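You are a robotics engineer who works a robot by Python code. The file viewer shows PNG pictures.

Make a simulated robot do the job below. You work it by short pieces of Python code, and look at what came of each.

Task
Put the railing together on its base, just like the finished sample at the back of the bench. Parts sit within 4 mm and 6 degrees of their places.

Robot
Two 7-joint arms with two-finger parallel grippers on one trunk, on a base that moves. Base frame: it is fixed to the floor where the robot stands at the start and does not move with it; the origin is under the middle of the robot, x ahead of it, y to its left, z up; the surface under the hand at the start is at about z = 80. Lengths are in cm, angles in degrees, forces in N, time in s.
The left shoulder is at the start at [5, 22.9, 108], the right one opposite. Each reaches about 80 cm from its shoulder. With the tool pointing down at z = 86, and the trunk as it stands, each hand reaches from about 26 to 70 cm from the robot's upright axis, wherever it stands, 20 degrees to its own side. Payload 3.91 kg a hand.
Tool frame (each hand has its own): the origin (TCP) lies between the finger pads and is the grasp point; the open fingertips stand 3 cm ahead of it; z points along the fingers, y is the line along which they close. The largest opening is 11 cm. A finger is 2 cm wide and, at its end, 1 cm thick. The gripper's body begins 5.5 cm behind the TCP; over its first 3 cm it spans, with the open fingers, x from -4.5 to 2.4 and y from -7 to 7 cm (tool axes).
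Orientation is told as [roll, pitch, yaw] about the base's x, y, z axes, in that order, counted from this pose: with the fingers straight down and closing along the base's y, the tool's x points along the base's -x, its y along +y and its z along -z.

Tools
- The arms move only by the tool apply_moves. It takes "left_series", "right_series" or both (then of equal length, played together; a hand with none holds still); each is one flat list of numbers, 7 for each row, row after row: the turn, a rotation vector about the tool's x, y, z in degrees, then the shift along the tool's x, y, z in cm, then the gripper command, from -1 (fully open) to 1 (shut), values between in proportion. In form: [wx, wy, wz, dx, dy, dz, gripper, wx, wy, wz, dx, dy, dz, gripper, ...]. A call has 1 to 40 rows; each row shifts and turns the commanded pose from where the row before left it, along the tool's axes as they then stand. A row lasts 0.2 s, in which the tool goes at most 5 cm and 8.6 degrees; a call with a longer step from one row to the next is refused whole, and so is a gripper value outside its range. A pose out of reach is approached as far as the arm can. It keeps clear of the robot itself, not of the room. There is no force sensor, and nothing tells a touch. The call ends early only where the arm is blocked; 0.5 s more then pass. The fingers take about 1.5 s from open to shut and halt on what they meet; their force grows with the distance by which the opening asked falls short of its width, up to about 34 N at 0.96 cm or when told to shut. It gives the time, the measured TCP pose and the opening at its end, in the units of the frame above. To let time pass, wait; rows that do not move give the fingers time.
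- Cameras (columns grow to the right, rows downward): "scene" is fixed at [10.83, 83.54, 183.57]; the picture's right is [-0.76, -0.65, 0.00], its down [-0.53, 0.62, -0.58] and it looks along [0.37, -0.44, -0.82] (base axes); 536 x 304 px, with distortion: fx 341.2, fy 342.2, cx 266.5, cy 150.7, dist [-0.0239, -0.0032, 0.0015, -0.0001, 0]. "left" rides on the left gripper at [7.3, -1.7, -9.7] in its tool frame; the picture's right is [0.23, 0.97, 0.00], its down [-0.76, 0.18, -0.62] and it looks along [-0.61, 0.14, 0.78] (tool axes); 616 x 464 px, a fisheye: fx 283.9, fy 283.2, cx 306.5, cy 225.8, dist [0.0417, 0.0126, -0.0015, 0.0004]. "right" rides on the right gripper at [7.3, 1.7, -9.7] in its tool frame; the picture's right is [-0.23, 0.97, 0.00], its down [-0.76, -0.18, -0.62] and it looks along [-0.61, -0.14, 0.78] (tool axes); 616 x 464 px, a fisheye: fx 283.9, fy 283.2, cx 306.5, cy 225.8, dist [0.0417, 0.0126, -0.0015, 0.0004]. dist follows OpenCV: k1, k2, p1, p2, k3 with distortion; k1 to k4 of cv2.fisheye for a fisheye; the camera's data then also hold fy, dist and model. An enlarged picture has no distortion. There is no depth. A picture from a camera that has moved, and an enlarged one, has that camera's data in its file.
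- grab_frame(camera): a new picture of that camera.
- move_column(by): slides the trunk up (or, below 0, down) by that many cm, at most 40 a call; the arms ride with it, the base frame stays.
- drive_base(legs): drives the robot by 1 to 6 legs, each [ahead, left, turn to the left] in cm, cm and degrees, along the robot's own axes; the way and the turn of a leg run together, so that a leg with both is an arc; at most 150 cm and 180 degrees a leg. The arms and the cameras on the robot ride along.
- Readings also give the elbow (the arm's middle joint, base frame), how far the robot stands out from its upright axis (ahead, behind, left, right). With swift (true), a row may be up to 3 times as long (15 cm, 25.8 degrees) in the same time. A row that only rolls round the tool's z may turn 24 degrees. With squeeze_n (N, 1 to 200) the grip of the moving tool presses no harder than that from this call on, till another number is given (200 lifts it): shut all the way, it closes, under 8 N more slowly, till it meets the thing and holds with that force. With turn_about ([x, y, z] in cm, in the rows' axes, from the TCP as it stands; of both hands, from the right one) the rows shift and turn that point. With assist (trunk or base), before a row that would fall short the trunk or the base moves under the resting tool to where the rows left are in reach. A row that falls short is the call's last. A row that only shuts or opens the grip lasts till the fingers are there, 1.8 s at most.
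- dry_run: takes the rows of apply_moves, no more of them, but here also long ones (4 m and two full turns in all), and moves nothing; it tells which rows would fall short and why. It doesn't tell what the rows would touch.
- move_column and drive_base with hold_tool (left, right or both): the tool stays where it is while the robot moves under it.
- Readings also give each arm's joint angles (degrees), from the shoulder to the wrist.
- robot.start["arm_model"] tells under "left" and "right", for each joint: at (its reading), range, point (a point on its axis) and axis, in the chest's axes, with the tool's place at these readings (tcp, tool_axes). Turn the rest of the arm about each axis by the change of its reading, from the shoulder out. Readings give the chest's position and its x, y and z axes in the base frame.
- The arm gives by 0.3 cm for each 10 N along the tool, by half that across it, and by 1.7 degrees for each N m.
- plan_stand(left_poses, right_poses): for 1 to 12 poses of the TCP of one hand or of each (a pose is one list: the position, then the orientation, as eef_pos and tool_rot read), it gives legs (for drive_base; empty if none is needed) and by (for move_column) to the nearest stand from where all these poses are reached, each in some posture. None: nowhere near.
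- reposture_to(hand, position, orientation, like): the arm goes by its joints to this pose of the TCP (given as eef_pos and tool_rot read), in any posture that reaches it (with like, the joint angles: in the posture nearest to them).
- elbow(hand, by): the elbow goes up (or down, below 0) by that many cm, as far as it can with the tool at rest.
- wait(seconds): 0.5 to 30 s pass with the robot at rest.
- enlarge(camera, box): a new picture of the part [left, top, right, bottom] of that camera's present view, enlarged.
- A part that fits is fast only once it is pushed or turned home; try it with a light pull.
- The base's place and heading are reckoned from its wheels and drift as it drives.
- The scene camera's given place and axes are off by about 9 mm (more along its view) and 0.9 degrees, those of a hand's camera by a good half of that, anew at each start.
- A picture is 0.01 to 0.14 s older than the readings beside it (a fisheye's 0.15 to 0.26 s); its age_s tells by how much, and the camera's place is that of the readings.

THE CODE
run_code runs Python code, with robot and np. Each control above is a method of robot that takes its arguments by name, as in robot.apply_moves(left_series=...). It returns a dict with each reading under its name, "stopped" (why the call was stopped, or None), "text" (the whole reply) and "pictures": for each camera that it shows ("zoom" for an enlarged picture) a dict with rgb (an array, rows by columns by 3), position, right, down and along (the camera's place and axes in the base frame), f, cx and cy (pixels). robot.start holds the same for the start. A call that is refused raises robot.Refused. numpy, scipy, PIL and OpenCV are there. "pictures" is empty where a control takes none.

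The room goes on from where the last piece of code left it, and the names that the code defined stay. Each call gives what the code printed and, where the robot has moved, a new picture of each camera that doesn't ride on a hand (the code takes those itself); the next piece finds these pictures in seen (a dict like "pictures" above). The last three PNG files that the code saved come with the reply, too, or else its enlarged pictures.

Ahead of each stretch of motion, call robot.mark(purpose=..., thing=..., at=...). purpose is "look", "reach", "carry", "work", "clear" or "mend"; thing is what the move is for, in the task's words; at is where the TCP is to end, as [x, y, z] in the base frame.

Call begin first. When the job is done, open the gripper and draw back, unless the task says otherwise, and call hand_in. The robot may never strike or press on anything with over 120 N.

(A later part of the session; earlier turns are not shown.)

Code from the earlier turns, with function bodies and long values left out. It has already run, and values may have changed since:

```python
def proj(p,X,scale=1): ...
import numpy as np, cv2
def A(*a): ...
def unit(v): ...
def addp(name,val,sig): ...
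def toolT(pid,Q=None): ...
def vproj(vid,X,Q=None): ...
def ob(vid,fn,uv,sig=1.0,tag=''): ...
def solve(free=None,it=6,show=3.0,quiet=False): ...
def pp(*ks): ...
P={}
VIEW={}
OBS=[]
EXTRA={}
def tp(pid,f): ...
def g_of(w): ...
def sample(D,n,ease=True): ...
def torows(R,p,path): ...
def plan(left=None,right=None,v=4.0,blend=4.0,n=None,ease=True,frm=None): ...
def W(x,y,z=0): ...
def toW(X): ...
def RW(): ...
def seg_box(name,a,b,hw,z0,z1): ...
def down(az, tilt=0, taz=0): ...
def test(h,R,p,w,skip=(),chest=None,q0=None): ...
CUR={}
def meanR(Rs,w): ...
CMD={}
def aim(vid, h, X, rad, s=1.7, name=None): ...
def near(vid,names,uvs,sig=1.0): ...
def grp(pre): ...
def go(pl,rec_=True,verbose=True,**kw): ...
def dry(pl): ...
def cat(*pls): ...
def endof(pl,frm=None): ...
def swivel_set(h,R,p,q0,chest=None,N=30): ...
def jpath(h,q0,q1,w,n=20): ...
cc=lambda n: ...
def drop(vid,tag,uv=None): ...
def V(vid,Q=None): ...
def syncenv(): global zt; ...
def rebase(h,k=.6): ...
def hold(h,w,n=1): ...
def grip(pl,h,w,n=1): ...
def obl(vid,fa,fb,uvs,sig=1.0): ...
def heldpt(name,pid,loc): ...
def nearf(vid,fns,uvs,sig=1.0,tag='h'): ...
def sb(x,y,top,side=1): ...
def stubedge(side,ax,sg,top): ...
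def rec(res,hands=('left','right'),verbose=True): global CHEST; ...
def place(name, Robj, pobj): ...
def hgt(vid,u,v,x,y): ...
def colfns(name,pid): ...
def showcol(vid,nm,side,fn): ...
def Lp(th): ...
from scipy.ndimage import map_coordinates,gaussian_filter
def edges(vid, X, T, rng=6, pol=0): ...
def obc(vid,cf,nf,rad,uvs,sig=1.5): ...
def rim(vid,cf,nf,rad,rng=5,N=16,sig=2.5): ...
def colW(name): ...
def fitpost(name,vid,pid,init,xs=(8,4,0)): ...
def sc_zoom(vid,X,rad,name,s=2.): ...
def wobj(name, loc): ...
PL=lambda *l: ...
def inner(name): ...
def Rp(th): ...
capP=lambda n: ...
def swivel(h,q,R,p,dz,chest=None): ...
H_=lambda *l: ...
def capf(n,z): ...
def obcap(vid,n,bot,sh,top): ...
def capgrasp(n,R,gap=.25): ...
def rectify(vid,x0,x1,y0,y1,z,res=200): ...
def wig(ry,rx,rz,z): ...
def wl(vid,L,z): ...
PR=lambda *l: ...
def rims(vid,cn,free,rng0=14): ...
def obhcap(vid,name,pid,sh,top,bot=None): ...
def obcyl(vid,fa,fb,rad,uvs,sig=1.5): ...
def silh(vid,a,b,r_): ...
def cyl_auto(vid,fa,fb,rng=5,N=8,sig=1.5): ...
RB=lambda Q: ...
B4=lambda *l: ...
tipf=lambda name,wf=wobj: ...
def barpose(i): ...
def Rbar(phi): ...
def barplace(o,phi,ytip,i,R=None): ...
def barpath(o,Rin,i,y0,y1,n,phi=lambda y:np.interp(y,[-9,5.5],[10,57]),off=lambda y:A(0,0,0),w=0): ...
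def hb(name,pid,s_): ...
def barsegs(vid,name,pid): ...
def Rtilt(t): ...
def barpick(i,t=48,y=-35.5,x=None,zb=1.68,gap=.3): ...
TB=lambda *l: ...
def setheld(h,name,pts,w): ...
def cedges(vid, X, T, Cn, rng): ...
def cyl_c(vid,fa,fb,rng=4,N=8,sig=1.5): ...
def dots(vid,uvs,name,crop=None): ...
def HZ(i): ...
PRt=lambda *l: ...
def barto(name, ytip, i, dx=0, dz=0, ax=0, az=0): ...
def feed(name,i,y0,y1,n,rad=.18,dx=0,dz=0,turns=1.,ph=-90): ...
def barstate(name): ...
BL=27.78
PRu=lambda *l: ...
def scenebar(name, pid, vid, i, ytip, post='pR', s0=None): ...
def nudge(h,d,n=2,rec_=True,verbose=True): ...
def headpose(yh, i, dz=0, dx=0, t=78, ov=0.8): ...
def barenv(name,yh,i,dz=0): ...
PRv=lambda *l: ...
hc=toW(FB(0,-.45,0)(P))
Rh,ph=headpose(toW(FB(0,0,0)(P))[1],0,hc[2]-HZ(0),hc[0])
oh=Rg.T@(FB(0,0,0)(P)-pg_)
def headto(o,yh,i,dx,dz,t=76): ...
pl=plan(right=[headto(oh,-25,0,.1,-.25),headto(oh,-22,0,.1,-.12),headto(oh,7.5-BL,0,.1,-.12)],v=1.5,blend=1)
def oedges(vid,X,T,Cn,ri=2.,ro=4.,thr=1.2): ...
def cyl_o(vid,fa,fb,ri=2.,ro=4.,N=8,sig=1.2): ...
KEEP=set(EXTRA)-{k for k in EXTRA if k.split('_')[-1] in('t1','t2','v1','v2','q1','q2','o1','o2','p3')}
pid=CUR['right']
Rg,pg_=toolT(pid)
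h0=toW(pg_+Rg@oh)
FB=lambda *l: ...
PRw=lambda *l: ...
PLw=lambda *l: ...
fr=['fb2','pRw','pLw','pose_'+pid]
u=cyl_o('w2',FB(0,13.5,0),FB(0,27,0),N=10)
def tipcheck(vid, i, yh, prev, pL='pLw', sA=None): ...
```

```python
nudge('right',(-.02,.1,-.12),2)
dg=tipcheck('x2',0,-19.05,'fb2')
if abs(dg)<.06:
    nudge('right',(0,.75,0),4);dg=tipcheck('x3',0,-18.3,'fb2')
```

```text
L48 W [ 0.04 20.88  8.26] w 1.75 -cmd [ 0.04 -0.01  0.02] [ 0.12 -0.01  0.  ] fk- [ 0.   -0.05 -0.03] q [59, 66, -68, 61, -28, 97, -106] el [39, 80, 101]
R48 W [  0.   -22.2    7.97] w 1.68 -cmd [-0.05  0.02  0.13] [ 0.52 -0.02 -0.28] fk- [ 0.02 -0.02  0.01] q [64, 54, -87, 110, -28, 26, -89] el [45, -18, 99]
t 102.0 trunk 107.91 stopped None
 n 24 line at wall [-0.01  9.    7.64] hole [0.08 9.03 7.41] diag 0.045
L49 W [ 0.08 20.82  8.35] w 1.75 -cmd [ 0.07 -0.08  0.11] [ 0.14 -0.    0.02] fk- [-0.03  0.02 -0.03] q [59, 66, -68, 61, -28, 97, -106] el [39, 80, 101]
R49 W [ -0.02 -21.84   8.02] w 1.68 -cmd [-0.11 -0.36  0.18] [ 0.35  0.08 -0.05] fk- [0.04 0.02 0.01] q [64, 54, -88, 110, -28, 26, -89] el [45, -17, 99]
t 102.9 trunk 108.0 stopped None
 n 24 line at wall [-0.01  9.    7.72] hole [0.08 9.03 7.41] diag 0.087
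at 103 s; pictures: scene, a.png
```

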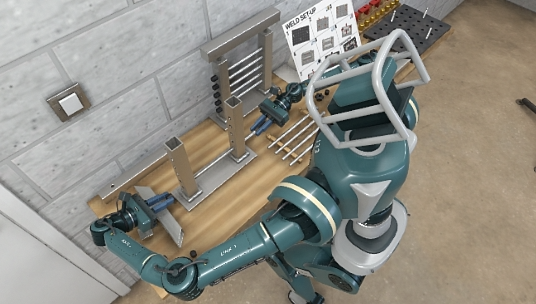

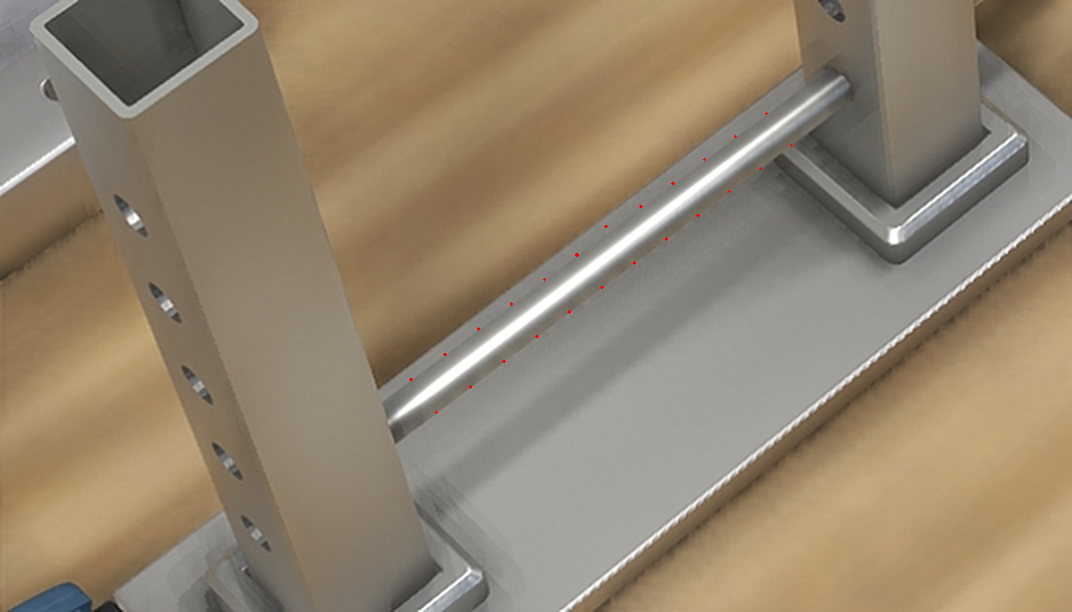

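```python
def circle(h,c,r0,r1,n=8,dy=0,ph=0):
    R,p,w=CMD[h];c=p+RW()@A(*c);out=[]
    for k in range(1,n+1):
        a=np.radians(ph)+2*np.pi*k/n;r_=r0+(r1-r0)*k/n;out.append((R,c+RW()@A(r_*np.cos(a),dy*k/n,r_*np.sin(a)),w))
    out.append((R,c+RW()@A(0,dy,0),w));return {h:out}
res=go(circle('right',(.06,-.08,0),.14,.2,8,0,0))
dg=tipcheck('x4',0,-18.4,'fb2')
```

```text
L50 W [ 0.08 20.83  8.31] w 1.75 -cmd [ 0.06 -0.06  0.07] [ 0.14  0.01 -0.01] fk- [-0.03  0.   -0.05] q [59, 66, -68, 61, -28, 97, -106] el [39, 80, 102]
R50 W [  0.22 -21.88   7.91] w 1.68 -cmd [ 0.07 -0.33  0.06] [ 0.41 -0.04  0.01] fk- [-0.04  0.02  0.05] q [64, 53, -87, 110, -28, 26, -89] el [45, -17, 99]
t 104.9 trunk 107.94 stopped None
 n 24 line at wall [0.03 9.   7.71] hole [0.08 9.03 7.41] diag 0.111
at 105 s; pictures: scene, a.png
```

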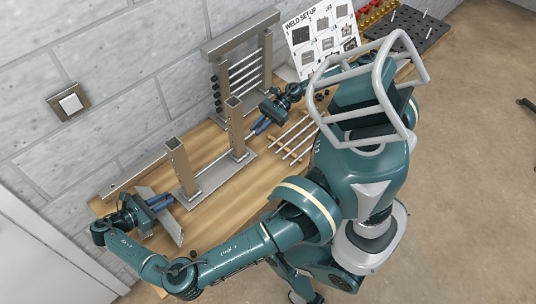

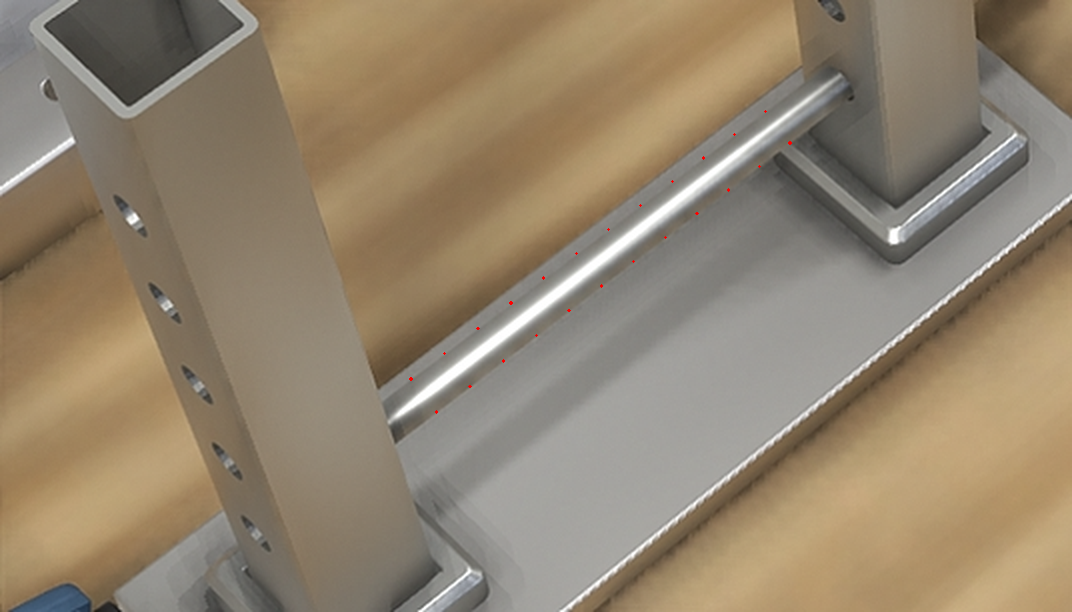

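```python
Rg,pg_=toolT('R46');OH=Rg.T@(wobj('fb2',(0,0,0))(P)-pg_);print(OH,oh)
CNT=[0]
def barfit(i,OH,show=True):
    CNT[0]+=1;t='bf%d'%CNT[0];pid=CUR['right'];Rg,pg_=toolT(pid);h0=toW(pg_+Rg@OH);yh=h0[1];keys=set(EXTRA)
    piv=A(.03,-9.2,P['pR'][2]+6+4*i-.09);d=piv-h0
    addp(t,[*h0,np.degrees(d[2]/d[1]),0,-np.degrees(d[0]/d[1])],A(.3,.3,.3,2,.001,2));F=lambda *l:wobj(t,l)
    addp(t+'R',P['pR'].copy(),A(.05,.08,.015,.3,.1,.3));addp(t+'L',P['pL'].copy(),A(.05,.08,.015,.15,.1,.3));R_=lambda *l:wobj(t+'R',l);L_=lambda *l:wobj(t+'L',l)
    fr=[t,t+'R',t+'L','pose_'+pid]
    EXTRA[t+'h']=lambda Q:(F(0,0,0)(Q)-tp(pid,lambda Q:OH)(Q))/.02
    EXTRA[t+'p']=lambda Q:A((F(0,-9.2-yh,0)(Q)-R_(0,1.8,6+4*i)(Q))[2]+.09,((F(0,-9.2-yh,0)(Q)-R_(0,1.8,6+4*i)(Q))@RW()[:,0])/3)/.025
    up=[j for j in(i+1,i+2) if j<5];aim(t+'r','right',[W(0,-13,HZ(i)),W(0,-13,HZ(i)+6)],30,1.)
    aim(t+'s','scene',[W(0,13,HZ(i)),W(0,13,HZ(i)+5),W(0,-9,HZ(i)),W(0,-9,HZ(i)+5)],6,2.)
    if up: rims(t+'r',[(R_(0,-2,6+4*up[0]),R_(0,-3,6+4*up[0]))],fr,10);rims(t+'s',[(R_(0,2,6+4*j),R_(0,3,6+4*j)) for j in up],fr,4)
    rims(t+'s',[(L_(0,2,6+4*j),L_(0,3,6+4*j)) for j in range(i,min(5,i+3))],fr,4)
    for rep in range(3):
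        k2=set(EXTRA);u=cyl_o(t+'s',F(0,-7-yh,0),F(0,min(BL-.7,7-yh),0),2 if rep else 4,4 if rep else 5,N=12);solve(free=fr,quiet=True)
        for k in set(EXTRA)-k2: del EXTRA[k]
    for k in set(EXTRA)-keys: del EXTRA[k]
    e=toW(F(0,9-yh,0)(P))-toW(L_(0,-2,6+4*i)(P));gap=toW(L_(0,-2,6+4*i)(P))[1]-toW(F(0,BL,0)(P))[1]
    print(' n',len(u),'head',np.round(toW(F(0,0,0)(P)),2),'pivot',np.round(toW(F(0,-9.2-yh,0)(P))-toW(R_(0,1.8,6+4*i)(P)),2),'tip-hole dx %.2f dz %.2f diag %.2f gap %.2f'%(e[0],e[2],e@A(.86,0,.51),gap))
    if show: dots(t+'s',u,'a.png')
    return e[0],e[2],gap
nudge('right',(0,-.6,0),2,rec_=False);nudge('right',(-.03,0,.22),3)
dx,dz,gap=barfit(0,OH)
```

```text
[ 0.062 -0.024  3.268] [0.077 0.    3.272]
L51 W [ 0.1  20.85  8.26] w 1.75 -cmd [ 0.09 -0.05  0.02] [ 0.09 -0.06  0.03] fk- [ 0.01 -0.01  0.02] q [59, 66, -68, 61, -28, 97, -106] el [39, 80, 102]
R51 W [  0.15 -22.05   8.14] w 1.68 -cmd [0.07 0.1  0.07] [ 0.2  -0.03 -0.1 ] fk- [-0.02 -0.01 -0.01] q [65, 54, -88, 110, -28, 26, -88] el [45, -17, 99]
t 106.4 trunk 107.84 stopped None
 n 24 head [  0.11 -18.86   7.39] pivot [ 0.07 -0.07 -0.09] tip-hole dx -0.09 dz -0.10 diag -0.13 gap 0.13
at 106 s; pictures: scene, a.png
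```

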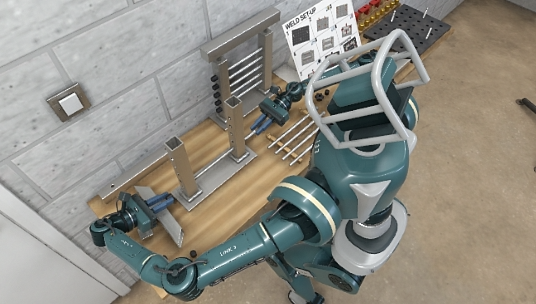

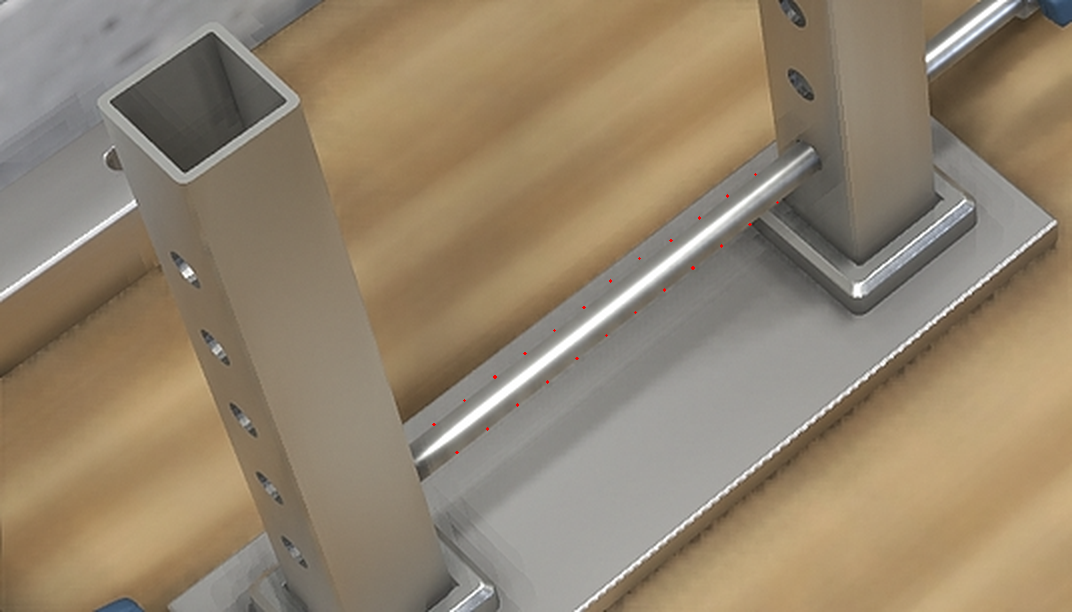

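```python
def seq(h,ds):
    R,p,w=CMD[h];return {h:[(R,p+RW()@A(*d),w) for d in ds]}
res=go(seq('right',[(-.05,.2,0),(-.05,.42,0),(-.05,.48,-.1),(-.05,.5,-.22),(-.05,.52,-.34),(-.05,.55,-.46)]))
dx,dz,gap=barfit(0,OH)
```

```text
L52 W [ 0.07 20.84  8.27] w 1.75 -cmd [ 0.06 -0.05  0.03] [ 0.21 -0.03  0.01] fk- [-0.03  0.   -0.02] q [59, 66, -68, 61, -28, 97, -106] el [39, 80, 102]
R52 W [  0.18 -21.64   8.1 ] w 1.68 -cmd [ 0.14 -0.04  0.49] [ 0.7  -0.26 -0.08] fk- [-0.01  0.02 -0.  ] q [64, 53, -87, 110, -28, 26, -89] el [45, -17, 99]
t 107.8 trunk 107.97 stopped None
 n 24 head [  0.12 -18.43   7.4 ] pivot [ 0.09 -0.06 -0.08] tip-hole dx -0.02 dz -0.11 diag -0.07 gap -0.30
at 108 s; pictures: scene, a.png
```

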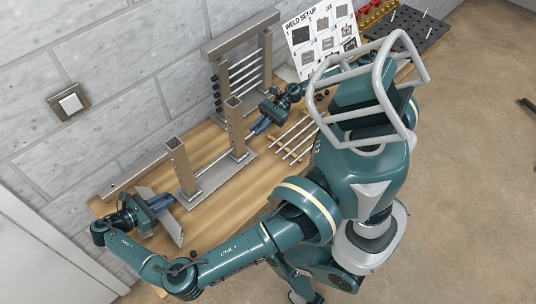

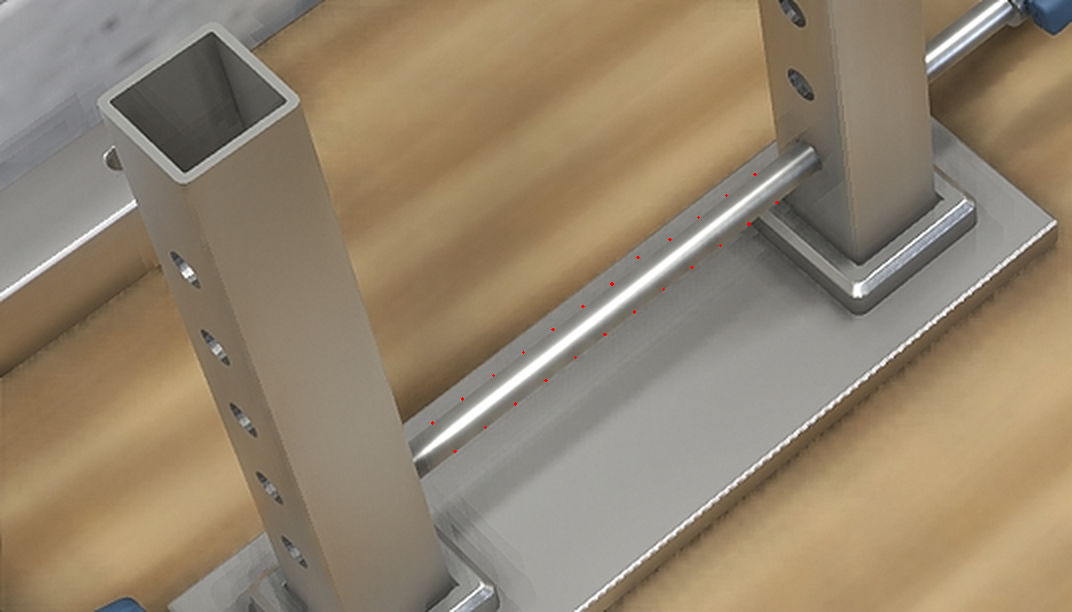

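```python
res=go(seq('right',[(.08,.2,.4),(.08,1.0,.42),(.08,2,.42),(.08,3,.42),(.08,3.5,.42),(.08,4.0,.42)]))
print('head',toW(tp(CUR['right'],lambda Q:OH)(P)))
aim('y1','left',[W(0,13,4),W(0,13,12),W(0,19,7)],30,1.3,'a.png')
```

```text
L53 W [ 0.1  20.87  8.29] w 1.75 -cmd [ 0.09 -0.02  0.05] [ 0.14 -0.07  0.1 ] fk- [-0.03 -0.01  0.03] q [59, 66, -68, 61, -28, 97, -105] el [39, 80, 101]
R53 W [  0.14 -17.55   8.19] w 1.68 -cmd [0.03 0.05 0.17] [ 0.4  -0.02  0.08] fk- [ 0.03 -0.   -0.04] q [69, 46, -92, 109, -27, 20, -87] el [48, -14, 99]
t 109.3 trunk 107.85 stopped None
head [  0.115 -14.362   7.486]
at 109 s; pictures: scene, a.png
```

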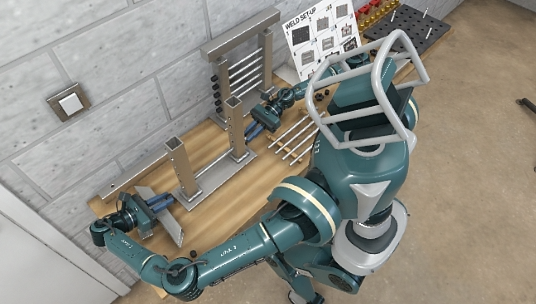

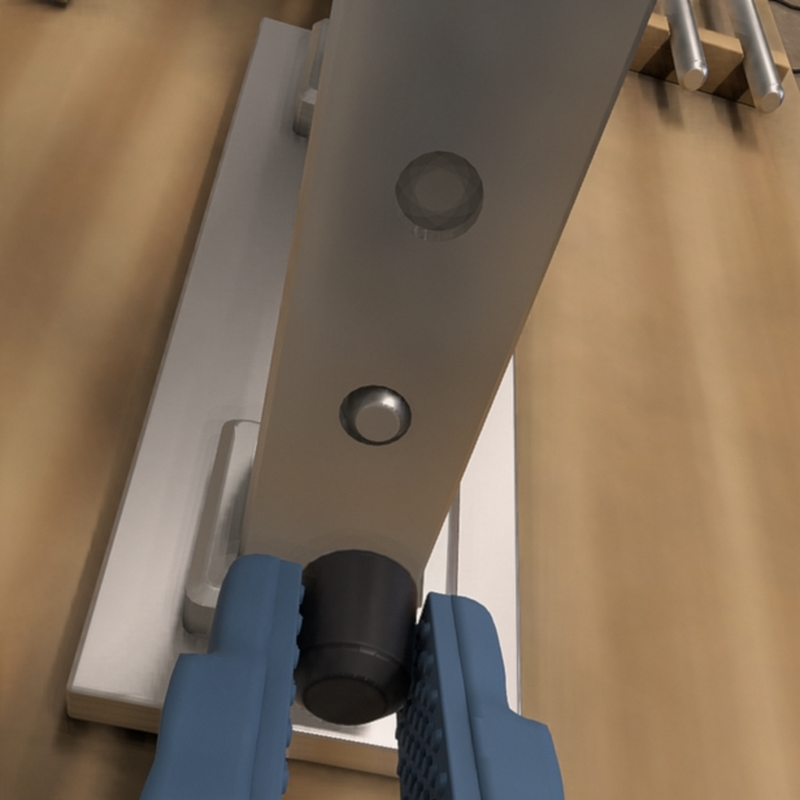

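```python
res=go(seq('right',[(0,.5,.03),(0,1.,.05),(0,1.35,.05),(0,1.6,.05)]))
print('head',toW(tp(CUR['right'],lambda Q:OH)(P)))
aim('y2','left',[W(0,13,6),W(0,13,12),W(0,19.5,7)],22,1.6,'a.png')
aim('y3','right',[W(0,-14,HZ(0)),W(0,-13,HZ(1))],30,1.2,'b.png')
aim('y4','scene',[W(0,13,HZ(0)),W(0,19,HZ(0)),W(0,13,HZ(1))],6,2.,'c.png')
```

```text
L54 W [ 0.04 20.77  8.27] w 1.75 -cmd [ 0.03 -0.11  0.03] [ 0.19 -0.06  0.01] fk- [ 0.03  0.09 -0.01] q [59, 66, -68, 61, -28, 97, -105] el [39, 80, 101]
R54 W [  0.12 -16.29   8.1 ] w 1.68 -cmd [-0.03 -0.29  0.03] [ 0.38  0.01 -0.08] fk- [ 0.04  0.05 -0.02] q [69, 44, -93, 108, -28, 19, -86] el [49, -14, 99]
t 110.3 trunk 107.79 stopped None
head [  0.095 -13.103   7.395]
at 110 s; pictures: scene, a.png, b.png, c.png
```

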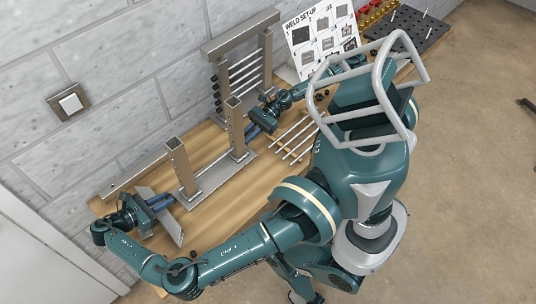

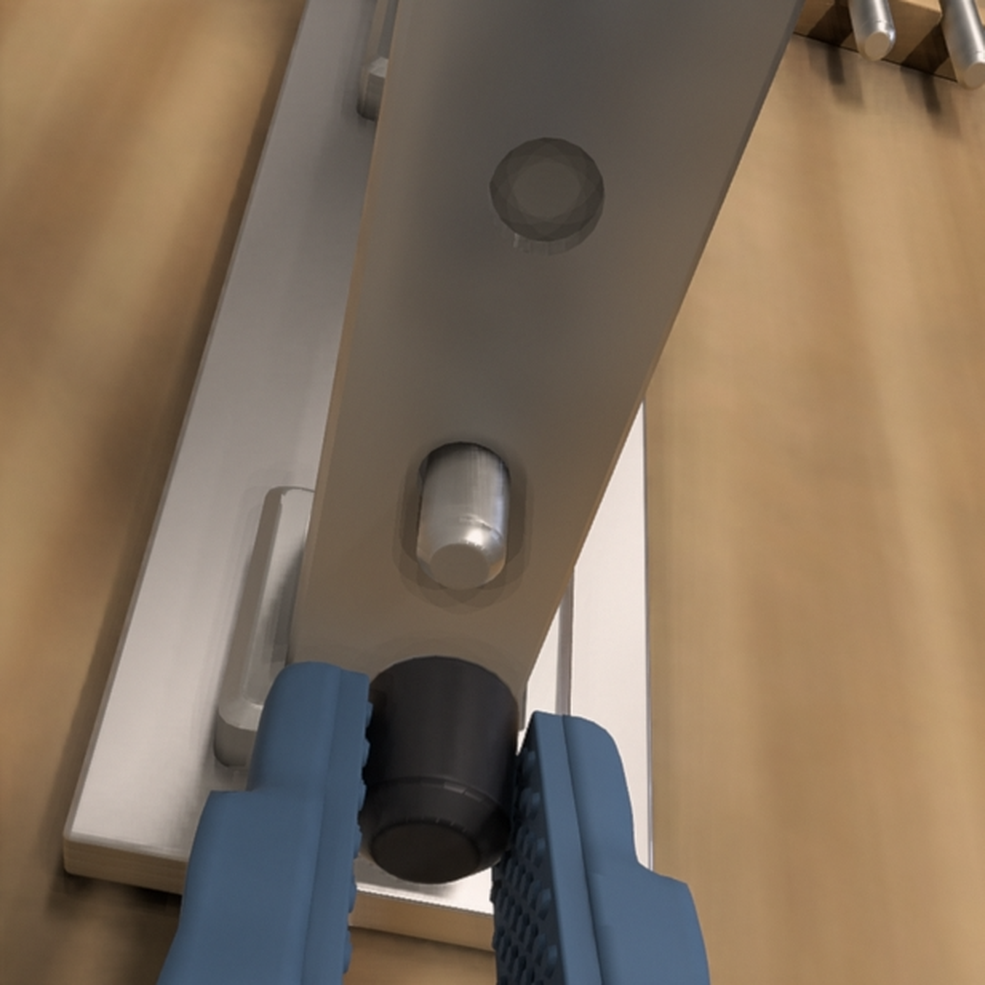

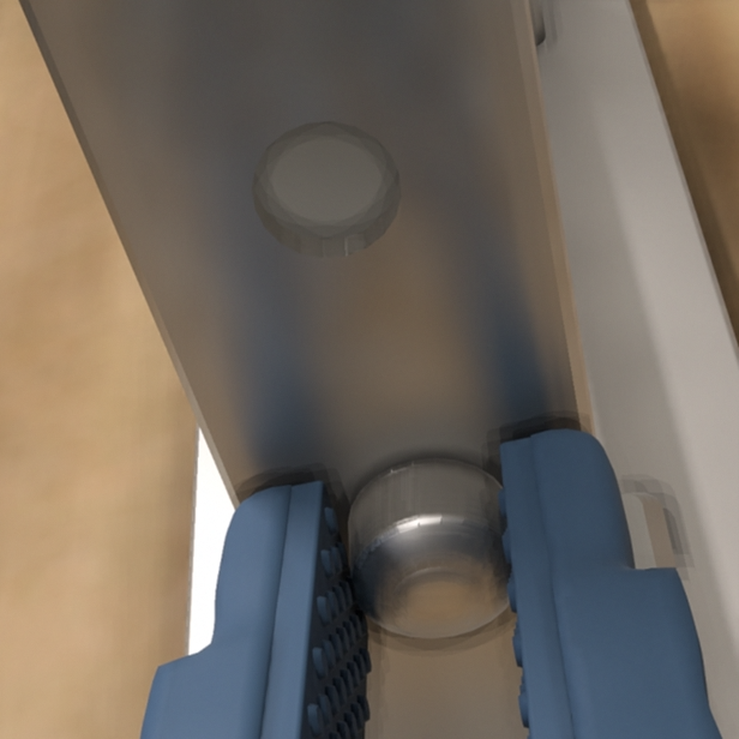

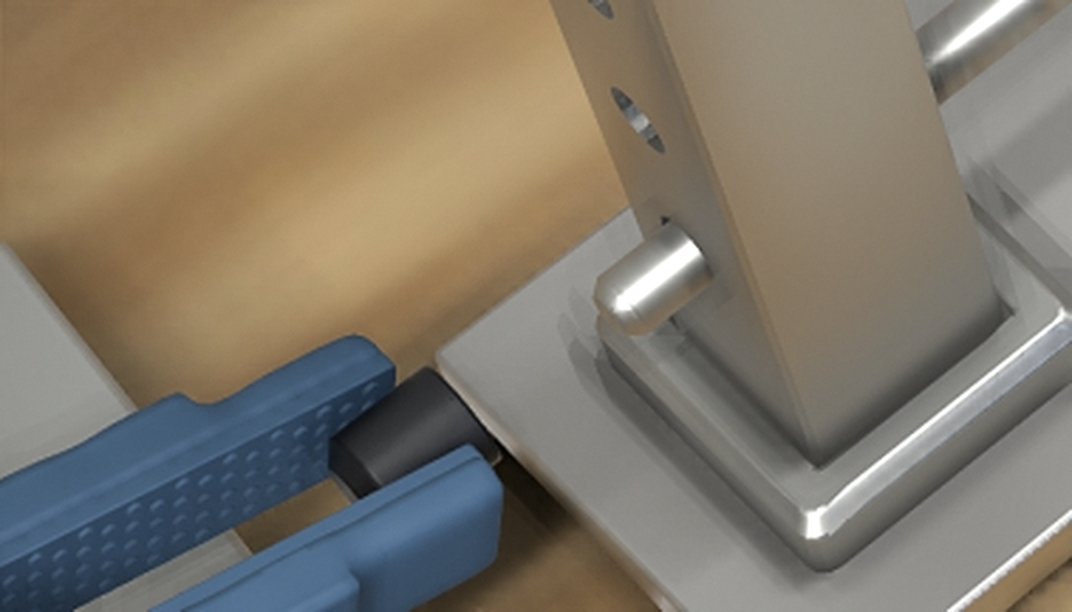

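```python
KEEP=set(EXTRA);pid=CUR['left']
addp('tip0',[0,14.7,7.33,0,0,0],A(.2,.3,.05,.2,.01,.2));T0=lambda *l:wobj('tip0',l);addp('pLx',P['pL'].copy(),A(.05,.08,.015,.2,.1,.3));Lx=lambda *l:wobj('pLx',l)
obc('y2',T0(0,0,0),T0(0,1,0),.35,[(429,566),(458,543),(487,566),(458,589)],2);obcyl('y2',T0(0,0,0),T0(0,1,0),RB,[(422,480),(417,555),(509,490),(506,560)],2)
obc('y2',Lx(0,2,6),Lx(0,3,6),lambda Q:Q['rhole'][0],[(421,470),(440,447),(465,442),(495,455),(510,480)],2)
obcyl('y4',T0(0,0,0),T0(0,1,0),RB,[(602,272),(660,229),(650,331),(705,282)],1.5);ob('y4',T0(0,0,0),(608,311),2,'h')
addp('hcap1b',P['hcap1'].copy(),A(.1,.03,.08,.3,1.5,.3))
obhcap('y2','hcap1b',pid,[(410,779),(455,783),(495,805)],[(369,845),(420,821),(478,850),(425,880)],[(374,688),(400,665),(445,656),(490,672),(514,700)])
obhcap('y4','hcap1b',pid,[(334,436),(355,456),(379,481)],None,[(430,367),(455,390),(480,420)])
fr=['tip0','pLx','hcap1b','pose_'+pid]
rims('y2',[(Lx(0,2,10),Lx(0,3,10))],fr,8);rims('y4',[(Lx(0,2,10),Lx(0,3,10))],fr,4)
solve(free=fr,quiet=True);pp(*fr)
def capstate(name,pid=None):
    pid=pid or CUR['left'];m=toW(heldpt(name,pid,(0,0,0))(P));b=toW(heldpt(name,pid,(0,0,-10))(P));print('cap mouth',m,'axis',np.round(np.degrees((m-b)/10),1));return m
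capstate('hcap1b');print('hole',toW(Lx(0,2,6)(P)))
for k in set(EXTRA)-KEEP: print(k,np.round(EXTRA[k](P),1)[:6],end='; ');del EXTRA[k]
drop('y4','h')
```

```text
tip0 [-0.039 14.653  7.312  0.01   0.     0.017] +- [0.022 0.043 0.033 0.199 0.01  0.198]
pLx [ 0.011 11.06   1.41   0.029 -0.006 -0.113] +- [0.024 0.03  0.014 0.163 0.094 0.256]
hcap1b [ 0.363  0.01   3.533 -0.016 19.939  0.003] +- [0.034 0.02  0.043 0.282 0.906 0.299]
pose_L54 [ 0.001 -0.001 -0.064  0.007 -0.001 -0.001] +- [0.022 0.028 0.024 0.05  0.05  0.049]
cap mouth [ 0.033 17.32   7.38 ] axis [ -0.  -57.3   0.6]
hole [ 0.014 13.057  7.411]
C252_y4 [ 0.4  0.2 -0. ]; C248_y2 [-0.4 -0.1 -0.4]; C255_y4 [ 0.1  0.1  0.6 -0.8  0.5  0.5]; C244_y2 [1.  0.8 0.5 1.1]; C250_y2 [-1.6 -0.7  0.5  0.1 -0.3]; C249_y2 [ 0.8 -0.1  0.3 -0.7]; C254_y2 [ 0.3 -0.4 -1.1 -1.5 -1.7 -1.7]; C246_y2 [-0.2 -0.2 -0.3 -0.7  0. ]; C251_y4 [ 0.7 -0.9  0.5]; Y247_y4 [-0.2 -0.6  0.6 -1. ]; C256_y4 [ 0.3  0.4  0.4 -0.1  0.6  0.5]; Y245_y2 [ 0.7 -0.6 -0.   0.5];
at 110 s; pictures: none, as the robot has not moved
```

```python
def locleft(i,post='pLx'):
    pid=CUR['left'];CNT[0]+=1;vid='ll%d'%CNT[0];js=[j for j in(i+1,i+2) if j<5];keys=set(EXTRA)
    aim(vid,'left',[W(0,13,HZ(i))]+[W(0,13,HZ(j)) for j in js],30,1.)
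    n=rims(vid,[(wobj(post,(0,2,6+4*j)),wobj(post,(0,3,6+4*j))) for j in js],['pose_'+pid],10)
    for k in set(EXTRA)-keys: del EXTRA[k]
    print(' loc',n,np.round(P['pose_'+pid][:3],2))
tip=P['tip0'][:3].copy();m=capstate('hcap1b')
robot.mark(purpose='work',thing='first cap onto the bar',at=list(CMD['left'][1]+RW()@A(0,-4.3,0)))
d=tip+A(0,.35,0)-m
res=go(seq('left',[d*A(1,.3,1),d*A(1,.65,1),d*A(1,.9,1),d]));locleft(0);m=capstate('hcap1b');print(m-tip)
```

```text
cap mouth [ 0.033 17.32   7.38 ] axis [ -0.  -57.3   0.6]
L55 W [ 0.05 18.48  8.04] w 1.75 -cmd [ 0.11 -0.1  -0.13] [ 0.09 -0.02  0.  ] fk- [ 0.01 -0.03 -0.02] q [58, 67, -68, 67, -28, 92, -104] el [39, 80, 101]
R55 W [  0.1  -16.31   8.11] w 1.68 -cmd [-0.04 -0.31  0.04] [ 0.38  0.02 -0.07] fk- [ 0.02  0.02 -0.01] q [69, 44, -93, 108, -28, 19, -86] el [49, -14, 99]
t 112.2 trunk 107.8 stopped None
 loc [15, 16] [-0.04  0.01  0.04]
cap mouth [ 0.009 15.03   7.264] axis [ -0.  -57.3   0.7]
[ 0.048  0.377 -0.048]
at 112 s; pictures: scene, 347_zoom.png
```

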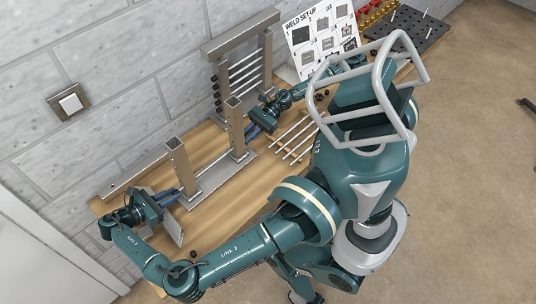

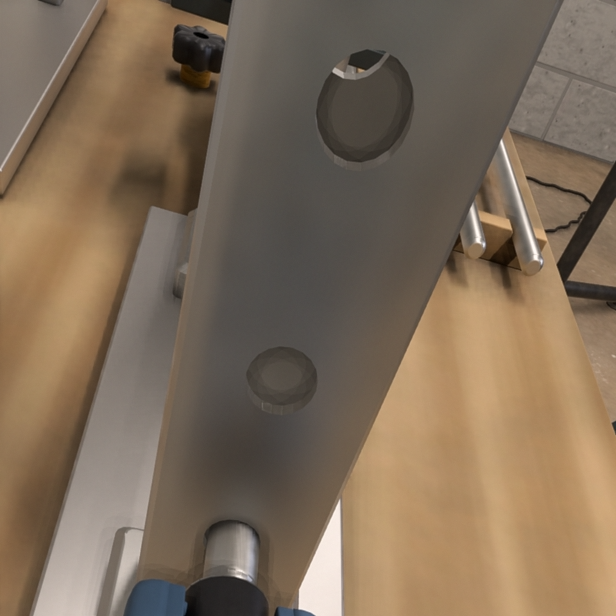

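```python
import inspect
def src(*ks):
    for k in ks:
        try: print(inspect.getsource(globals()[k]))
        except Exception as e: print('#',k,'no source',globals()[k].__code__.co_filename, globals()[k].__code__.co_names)
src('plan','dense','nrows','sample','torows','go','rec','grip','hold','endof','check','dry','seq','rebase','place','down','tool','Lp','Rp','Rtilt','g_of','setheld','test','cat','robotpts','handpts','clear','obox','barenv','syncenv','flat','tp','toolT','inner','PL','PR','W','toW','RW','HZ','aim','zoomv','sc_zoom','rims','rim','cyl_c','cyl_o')
```

```text
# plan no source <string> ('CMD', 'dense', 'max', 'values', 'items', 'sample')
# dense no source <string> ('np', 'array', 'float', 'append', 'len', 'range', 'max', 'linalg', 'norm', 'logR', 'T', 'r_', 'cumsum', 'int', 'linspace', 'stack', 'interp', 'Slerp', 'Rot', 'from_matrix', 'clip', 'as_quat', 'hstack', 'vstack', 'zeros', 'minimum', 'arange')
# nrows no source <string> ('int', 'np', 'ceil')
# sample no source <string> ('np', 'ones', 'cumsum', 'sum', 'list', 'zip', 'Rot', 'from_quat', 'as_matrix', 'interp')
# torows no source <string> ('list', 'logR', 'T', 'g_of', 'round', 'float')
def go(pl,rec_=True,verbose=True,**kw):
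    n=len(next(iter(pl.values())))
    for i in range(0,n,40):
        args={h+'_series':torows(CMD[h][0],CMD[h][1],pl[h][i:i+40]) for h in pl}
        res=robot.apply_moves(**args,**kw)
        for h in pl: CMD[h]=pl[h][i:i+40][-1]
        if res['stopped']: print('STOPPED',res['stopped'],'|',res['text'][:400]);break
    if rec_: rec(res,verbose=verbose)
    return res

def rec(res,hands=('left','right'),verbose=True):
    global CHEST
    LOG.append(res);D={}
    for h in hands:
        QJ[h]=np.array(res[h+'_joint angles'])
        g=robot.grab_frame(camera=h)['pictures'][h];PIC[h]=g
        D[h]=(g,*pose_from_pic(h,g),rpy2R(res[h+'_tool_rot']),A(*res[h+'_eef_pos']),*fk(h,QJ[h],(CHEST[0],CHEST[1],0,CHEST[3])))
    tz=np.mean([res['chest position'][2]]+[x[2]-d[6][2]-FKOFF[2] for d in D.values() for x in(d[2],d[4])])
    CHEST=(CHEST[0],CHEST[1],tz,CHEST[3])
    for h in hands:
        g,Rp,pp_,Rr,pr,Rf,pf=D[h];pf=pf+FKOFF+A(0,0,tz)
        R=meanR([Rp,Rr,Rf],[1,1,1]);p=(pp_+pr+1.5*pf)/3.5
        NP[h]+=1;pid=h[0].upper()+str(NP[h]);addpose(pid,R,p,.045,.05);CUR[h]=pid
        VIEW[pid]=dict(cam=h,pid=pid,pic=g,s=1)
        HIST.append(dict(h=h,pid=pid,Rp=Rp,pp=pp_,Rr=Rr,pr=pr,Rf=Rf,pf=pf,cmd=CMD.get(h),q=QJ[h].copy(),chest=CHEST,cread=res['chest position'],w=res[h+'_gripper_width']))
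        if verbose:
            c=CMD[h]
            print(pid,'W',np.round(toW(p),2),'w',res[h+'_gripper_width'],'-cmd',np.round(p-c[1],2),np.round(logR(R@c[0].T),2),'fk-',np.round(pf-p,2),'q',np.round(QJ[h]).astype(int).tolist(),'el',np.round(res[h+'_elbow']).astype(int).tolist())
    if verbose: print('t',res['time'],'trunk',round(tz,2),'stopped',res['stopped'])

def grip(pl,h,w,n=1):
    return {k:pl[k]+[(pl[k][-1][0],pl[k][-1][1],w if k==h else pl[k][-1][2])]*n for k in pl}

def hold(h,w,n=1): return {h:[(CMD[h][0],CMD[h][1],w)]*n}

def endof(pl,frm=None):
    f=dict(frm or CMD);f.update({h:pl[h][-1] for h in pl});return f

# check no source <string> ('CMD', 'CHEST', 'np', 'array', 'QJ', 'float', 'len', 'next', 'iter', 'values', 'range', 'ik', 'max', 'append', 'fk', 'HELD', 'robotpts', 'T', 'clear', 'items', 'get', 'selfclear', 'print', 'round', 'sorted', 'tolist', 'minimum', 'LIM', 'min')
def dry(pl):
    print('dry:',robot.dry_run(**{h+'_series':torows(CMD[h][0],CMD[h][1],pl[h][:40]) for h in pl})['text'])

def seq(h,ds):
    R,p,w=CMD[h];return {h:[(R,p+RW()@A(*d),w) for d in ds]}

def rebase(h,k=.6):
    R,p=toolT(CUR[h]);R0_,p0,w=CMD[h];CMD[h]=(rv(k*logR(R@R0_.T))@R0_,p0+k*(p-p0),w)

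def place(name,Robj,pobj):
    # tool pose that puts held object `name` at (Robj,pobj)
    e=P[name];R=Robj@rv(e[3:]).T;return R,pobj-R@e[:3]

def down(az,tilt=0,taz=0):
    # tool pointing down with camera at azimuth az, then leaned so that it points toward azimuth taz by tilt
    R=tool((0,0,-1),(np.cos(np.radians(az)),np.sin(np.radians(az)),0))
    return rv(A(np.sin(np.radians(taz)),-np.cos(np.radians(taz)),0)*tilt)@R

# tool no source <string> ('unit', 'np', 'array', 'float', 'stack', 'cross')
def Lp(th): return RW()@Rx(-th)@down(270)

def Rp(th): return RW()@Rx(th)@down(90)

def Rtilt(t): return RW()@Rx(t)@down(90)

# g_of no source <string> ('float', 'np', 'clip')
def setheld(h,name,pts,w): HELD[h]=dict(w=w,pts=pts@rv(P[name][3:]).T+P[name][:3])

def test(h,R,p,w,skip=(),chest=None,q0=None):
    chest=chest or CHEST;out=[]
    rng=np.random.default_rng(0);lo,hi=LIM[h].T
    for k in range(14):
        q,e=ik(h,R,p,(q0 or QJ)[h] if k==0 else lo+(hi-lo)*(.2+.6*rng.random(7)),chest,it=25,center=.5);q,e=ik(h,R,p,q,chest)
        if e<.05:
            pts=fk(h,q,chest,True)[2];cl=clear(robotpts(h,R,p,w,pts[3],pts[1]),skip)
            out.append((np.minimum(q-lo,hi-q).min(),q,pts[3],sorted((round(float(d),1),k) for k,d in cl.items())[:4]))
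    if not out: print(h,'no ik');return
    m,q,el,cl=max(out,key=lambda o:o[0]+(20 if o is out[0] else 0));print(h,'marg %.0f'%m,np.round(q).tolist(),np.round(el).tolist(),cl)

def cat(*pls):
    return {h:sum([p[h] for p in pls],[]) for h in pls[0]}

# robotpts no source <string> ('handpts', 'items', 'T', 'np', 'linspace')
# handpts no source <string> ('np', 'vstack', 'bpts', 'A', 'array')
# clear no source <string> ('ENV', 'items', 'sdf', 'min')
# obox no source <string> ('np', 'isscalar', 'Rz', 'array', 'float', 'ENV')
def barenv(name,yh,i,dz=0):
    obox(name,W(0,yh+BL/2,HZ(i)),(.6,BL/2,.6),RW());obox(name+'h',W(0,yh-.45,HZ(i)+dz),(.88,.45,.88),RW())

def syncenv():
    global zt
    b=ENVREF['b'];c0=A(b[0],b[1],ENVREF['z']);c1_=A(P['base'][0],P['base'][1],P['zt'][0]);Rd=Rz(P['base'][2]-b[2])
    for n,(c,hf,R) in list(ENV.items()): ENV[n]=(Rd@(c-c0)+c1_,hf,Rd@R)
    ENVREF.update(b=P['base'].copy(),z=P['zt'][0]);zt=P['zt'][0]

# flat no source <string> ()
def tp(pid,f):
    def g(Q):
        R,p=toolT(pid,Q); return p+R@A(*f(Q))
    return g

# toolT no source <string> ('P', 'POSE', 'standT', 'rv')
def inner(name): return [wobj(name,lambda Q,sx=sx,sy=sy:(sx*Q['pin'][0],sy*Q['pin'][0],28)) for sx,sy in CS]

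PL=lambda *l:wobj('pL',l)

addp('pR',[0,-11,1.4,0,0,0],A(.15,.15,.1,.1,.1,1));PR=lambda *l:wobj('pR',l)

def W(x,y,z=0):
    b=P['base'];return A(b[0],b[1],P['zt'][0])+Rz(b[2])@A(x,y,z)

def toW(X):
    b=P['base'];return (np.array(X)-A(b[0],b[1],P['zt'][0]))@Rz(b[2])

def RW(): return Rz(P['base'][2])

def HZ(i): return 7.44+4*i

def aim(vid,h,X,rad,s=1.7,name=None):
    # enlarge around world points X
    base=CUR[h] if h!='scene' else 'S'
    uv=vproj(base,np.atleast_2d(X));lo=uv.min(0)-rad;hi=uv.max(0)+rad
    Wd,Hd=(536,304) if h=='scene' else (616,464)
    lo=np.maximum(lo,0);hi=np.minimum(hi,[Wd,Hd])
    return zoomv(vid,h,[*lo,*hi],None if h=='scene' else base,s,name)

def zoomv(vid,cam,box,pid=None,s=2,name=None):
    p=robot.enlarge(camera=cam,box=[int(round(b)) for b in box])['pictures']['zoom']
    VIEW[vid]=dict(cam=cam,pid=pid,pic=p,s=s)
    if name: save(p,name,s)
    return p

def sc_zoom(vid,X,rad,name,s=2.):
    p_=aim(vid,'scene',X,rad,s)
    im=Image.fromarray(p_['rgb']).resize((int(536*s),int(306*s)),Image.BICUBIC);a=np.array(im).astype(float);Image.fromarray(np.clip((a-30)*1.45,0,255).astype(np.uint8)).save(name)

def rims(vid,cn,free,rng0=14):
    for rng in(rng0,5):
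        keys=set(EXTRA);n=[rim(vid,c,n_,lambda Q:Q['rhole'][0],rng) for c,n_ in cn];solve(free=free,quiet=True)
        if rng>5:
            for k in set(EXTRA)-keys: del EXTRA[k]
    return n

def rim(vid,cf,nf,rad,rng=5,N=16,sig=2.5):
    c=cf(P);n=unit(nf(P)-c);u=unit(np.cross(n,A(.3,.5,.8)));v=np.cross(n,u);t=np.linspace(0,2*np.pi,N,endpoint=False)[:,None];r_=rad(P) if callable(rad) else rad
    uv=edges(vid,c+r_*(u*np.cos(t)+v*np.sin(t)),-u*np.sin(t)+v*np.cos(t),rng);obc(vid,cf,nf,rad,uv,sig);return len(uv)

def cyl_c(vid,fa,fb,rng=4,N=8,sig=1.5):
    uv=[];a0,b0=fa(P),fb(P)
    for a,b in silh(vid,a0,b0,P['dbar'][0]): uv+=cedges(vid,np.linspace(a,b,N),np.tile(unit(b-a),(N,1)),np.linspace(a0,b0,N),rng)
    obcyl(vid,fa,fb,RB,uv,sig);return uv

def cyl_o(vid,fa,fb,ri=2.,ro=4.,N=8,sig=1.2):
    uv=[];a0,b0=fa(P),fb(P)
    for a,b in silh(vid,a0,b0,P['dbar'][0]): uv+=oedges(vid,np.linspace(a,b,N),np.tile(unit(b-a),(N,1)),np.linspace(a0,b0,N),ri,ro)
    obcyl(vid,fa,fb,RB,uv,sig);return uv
at 112 s; pictures: none, as the robot has not moved
```

```python
print({h:(np.round(toW(CMD[h][1]),2),CMD[h][2]) for h in CMD})
robot.mark(purpose='work',thing='first cap onto the bar',at=list(CMD['left'][1]+RW()@A(0,-1.9,0)))
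r=go(seq('left',[(-.04,-.35,.04),(-.04,-.7,.04),(-.04,-1.0,.04)]))
capstate('hcap1b')
aim('v1','left',[W(0,14.5,HZ(0))],70,1.5,'a.png')
```

```text
{'left': (array([-0.07, 18.57,  8.17]), np.float64(0.0)), 'right': (array([  0.12, -16.  ,   8.08]), np.float64(0.0))}
L56 W [ 0.04 17.53  8.11] w 1.75 -cmd [ 0.15 -0.05 -0.1 ] [ 0.23 -0.06  0.09] fk- [-0.02 -0.01 -0.05] q [57, 68, -68, 69, -28, 90, -103] el [38, 80, 101]
R56 W [  0.12 -16.31   8.13] w 1.68 -cmd [-0.03 -0.31  0.05] [ 0.26  0.02 -0.14] fk- [0.04 0.01 0.  ] q [70, 44, -93, 108, -28, 19, -86] el [49, -14, 99]
t 113.0 trunk 107.85 stopped None
cap mouth [ 0.041 14.081  7.283] axis [  0.1 -57.3   0.6]
at 113 s; pictures: scene, a.png
```

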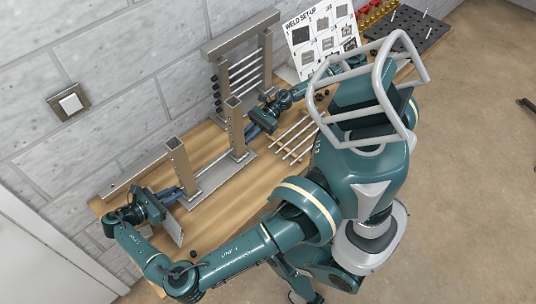

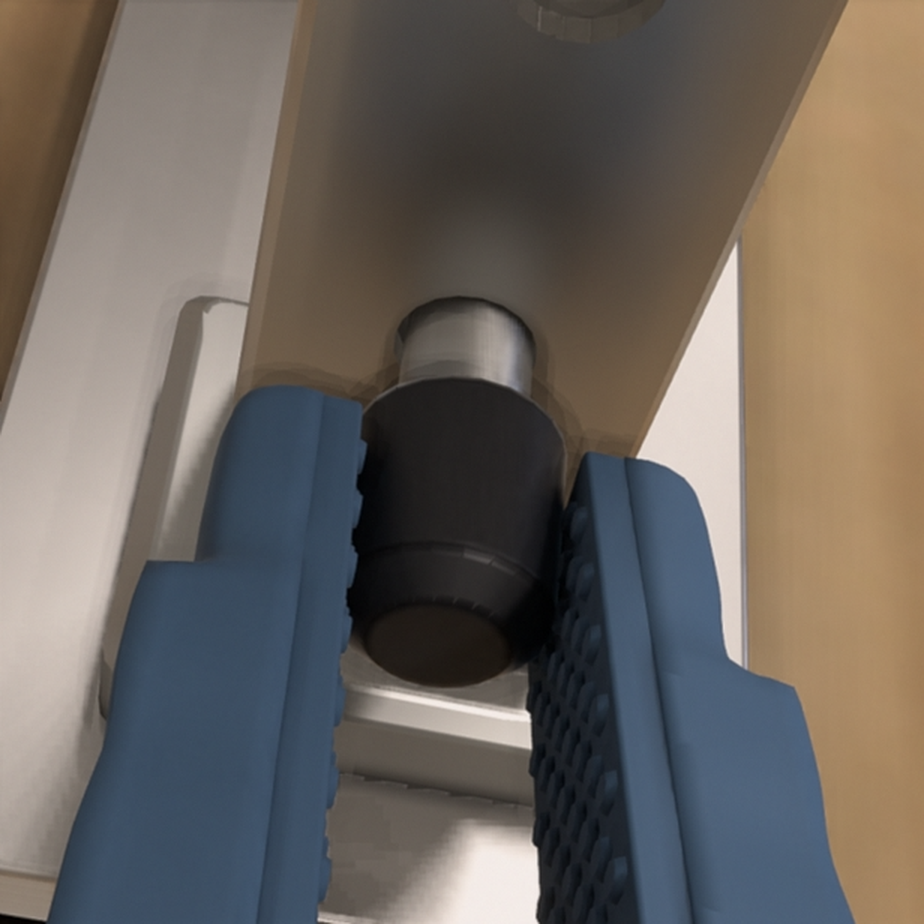

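```python
r=go(seq('left',[(0,-.6,0),(0,-1.1,0),(0,-1.5,0)]))
capstate('hcap1b')
aim('v1','left',[W(0,14,HZ(0))],70,1.5,'a.png')
aim('v2','right',[W(0,-13.4,HZ(0))],70,1.5,'b.png')
```

```text
L57 W [-0.08 16.58  8.22] w 1.75 -cmd [0.07 0.51 0.01] [ 0.87 -0.05  0.48] fk- [ 0.    0.02 -0.  ] q [57, 69, -68, 72, -28, 88, -102] el [38, 80, 101]
R57 W [  0.11 -16.34   8.09] w 1.68 -cmd [-0.03 -0.34  0.01] [0.31 0.04 0.02] fk- [ 0.02 -0.02 -0.04] q [69, 44, -93, 108, -28, 19, -86] el [49, -14, 99]
t 113.9 trunk 107.77 stopped None
cap mouth [-0.06  13.139  7.349] axis [  0.5 -57.3  -0.1]
at 114 s; pictures: scene, a.png, b.png
```

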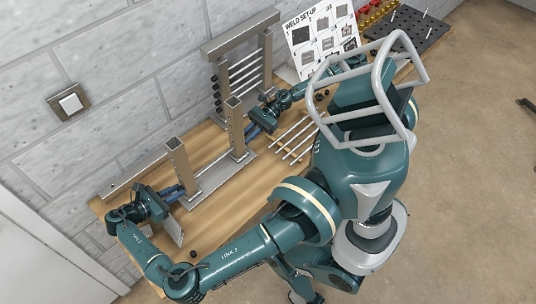

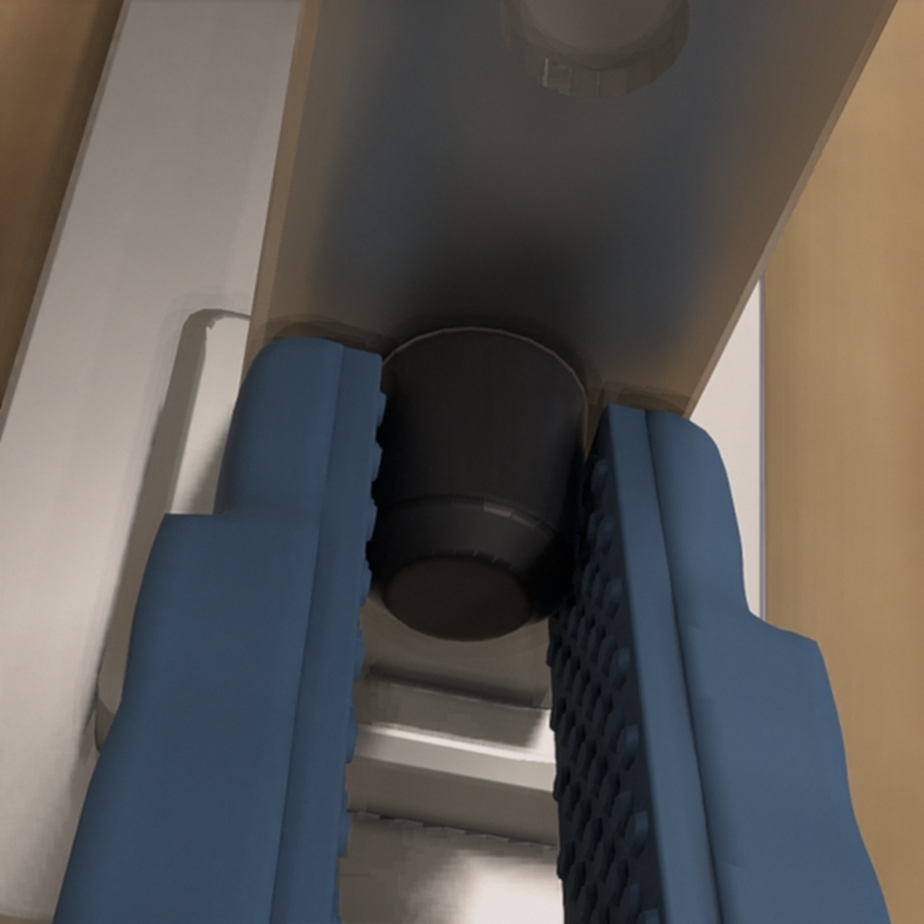

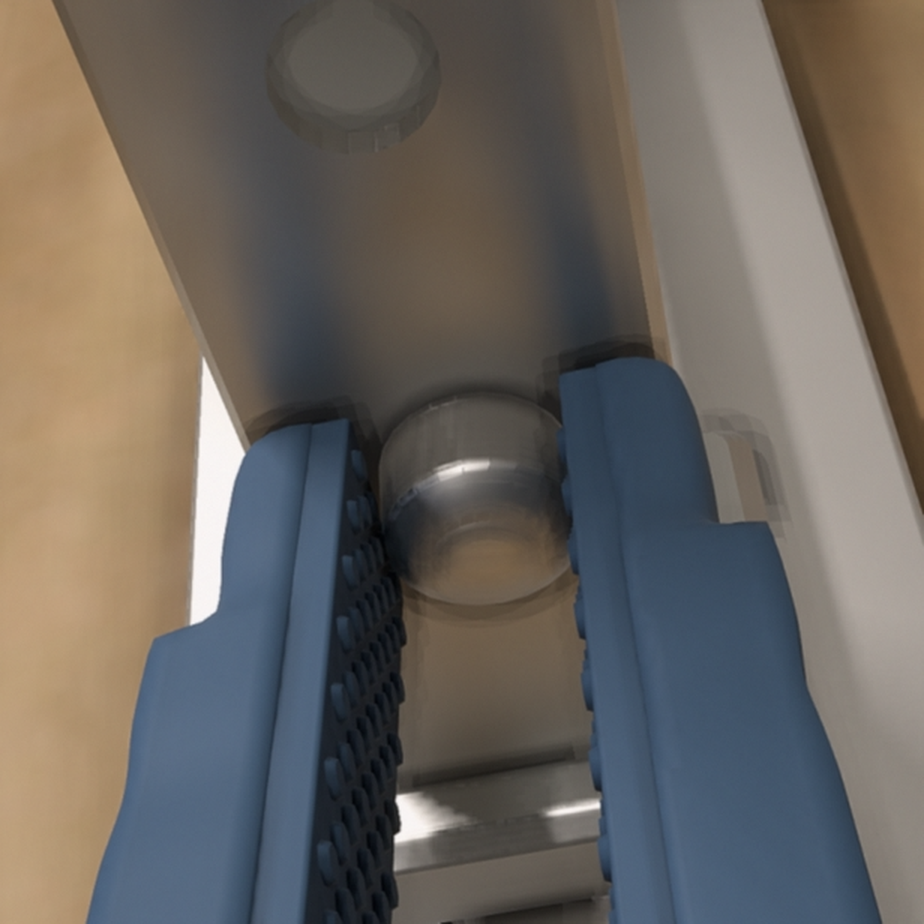

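```python
robot.mark(purpose='work',thing='first cap: light pull to check it',at=list(CMD['left'][1]+RW()@A(0,.95,0)))
r=go(seq('left',[(0,.5,0),(0,.95,0)]))
capstate('hcap1b')
aim('v1','left',[W(0,14,HZ(0))],70,1.5,'a.png')
```

```text
L58 W [-0.13 16.6   8.16] w 1.75 -cmd [-0.06 -0.41 -0.05] [ 0.27 -0.1   0.21] fk- [ 0.    0.09 -0.02] q [56, 68, -68, 72, -28, 88, -102] el [38, 80, 101]
R58 W [  0.12 -16.27   8.12] w 1.68 -cmd [-0.02 -0.26  0.05] [ 0.3  -0.01  0.09] fk- [0.03 0.08 0.01] q [70, 44, -93, 108, -28, 19, -86] el [49, -14, 100]
t 114.6 trunk 107.79 stopped None
cap mouth [-0.131 13.15   7.326] axis [  0.2 -57.3   0.5]
at 115 s; pictures: scene, a.png
```

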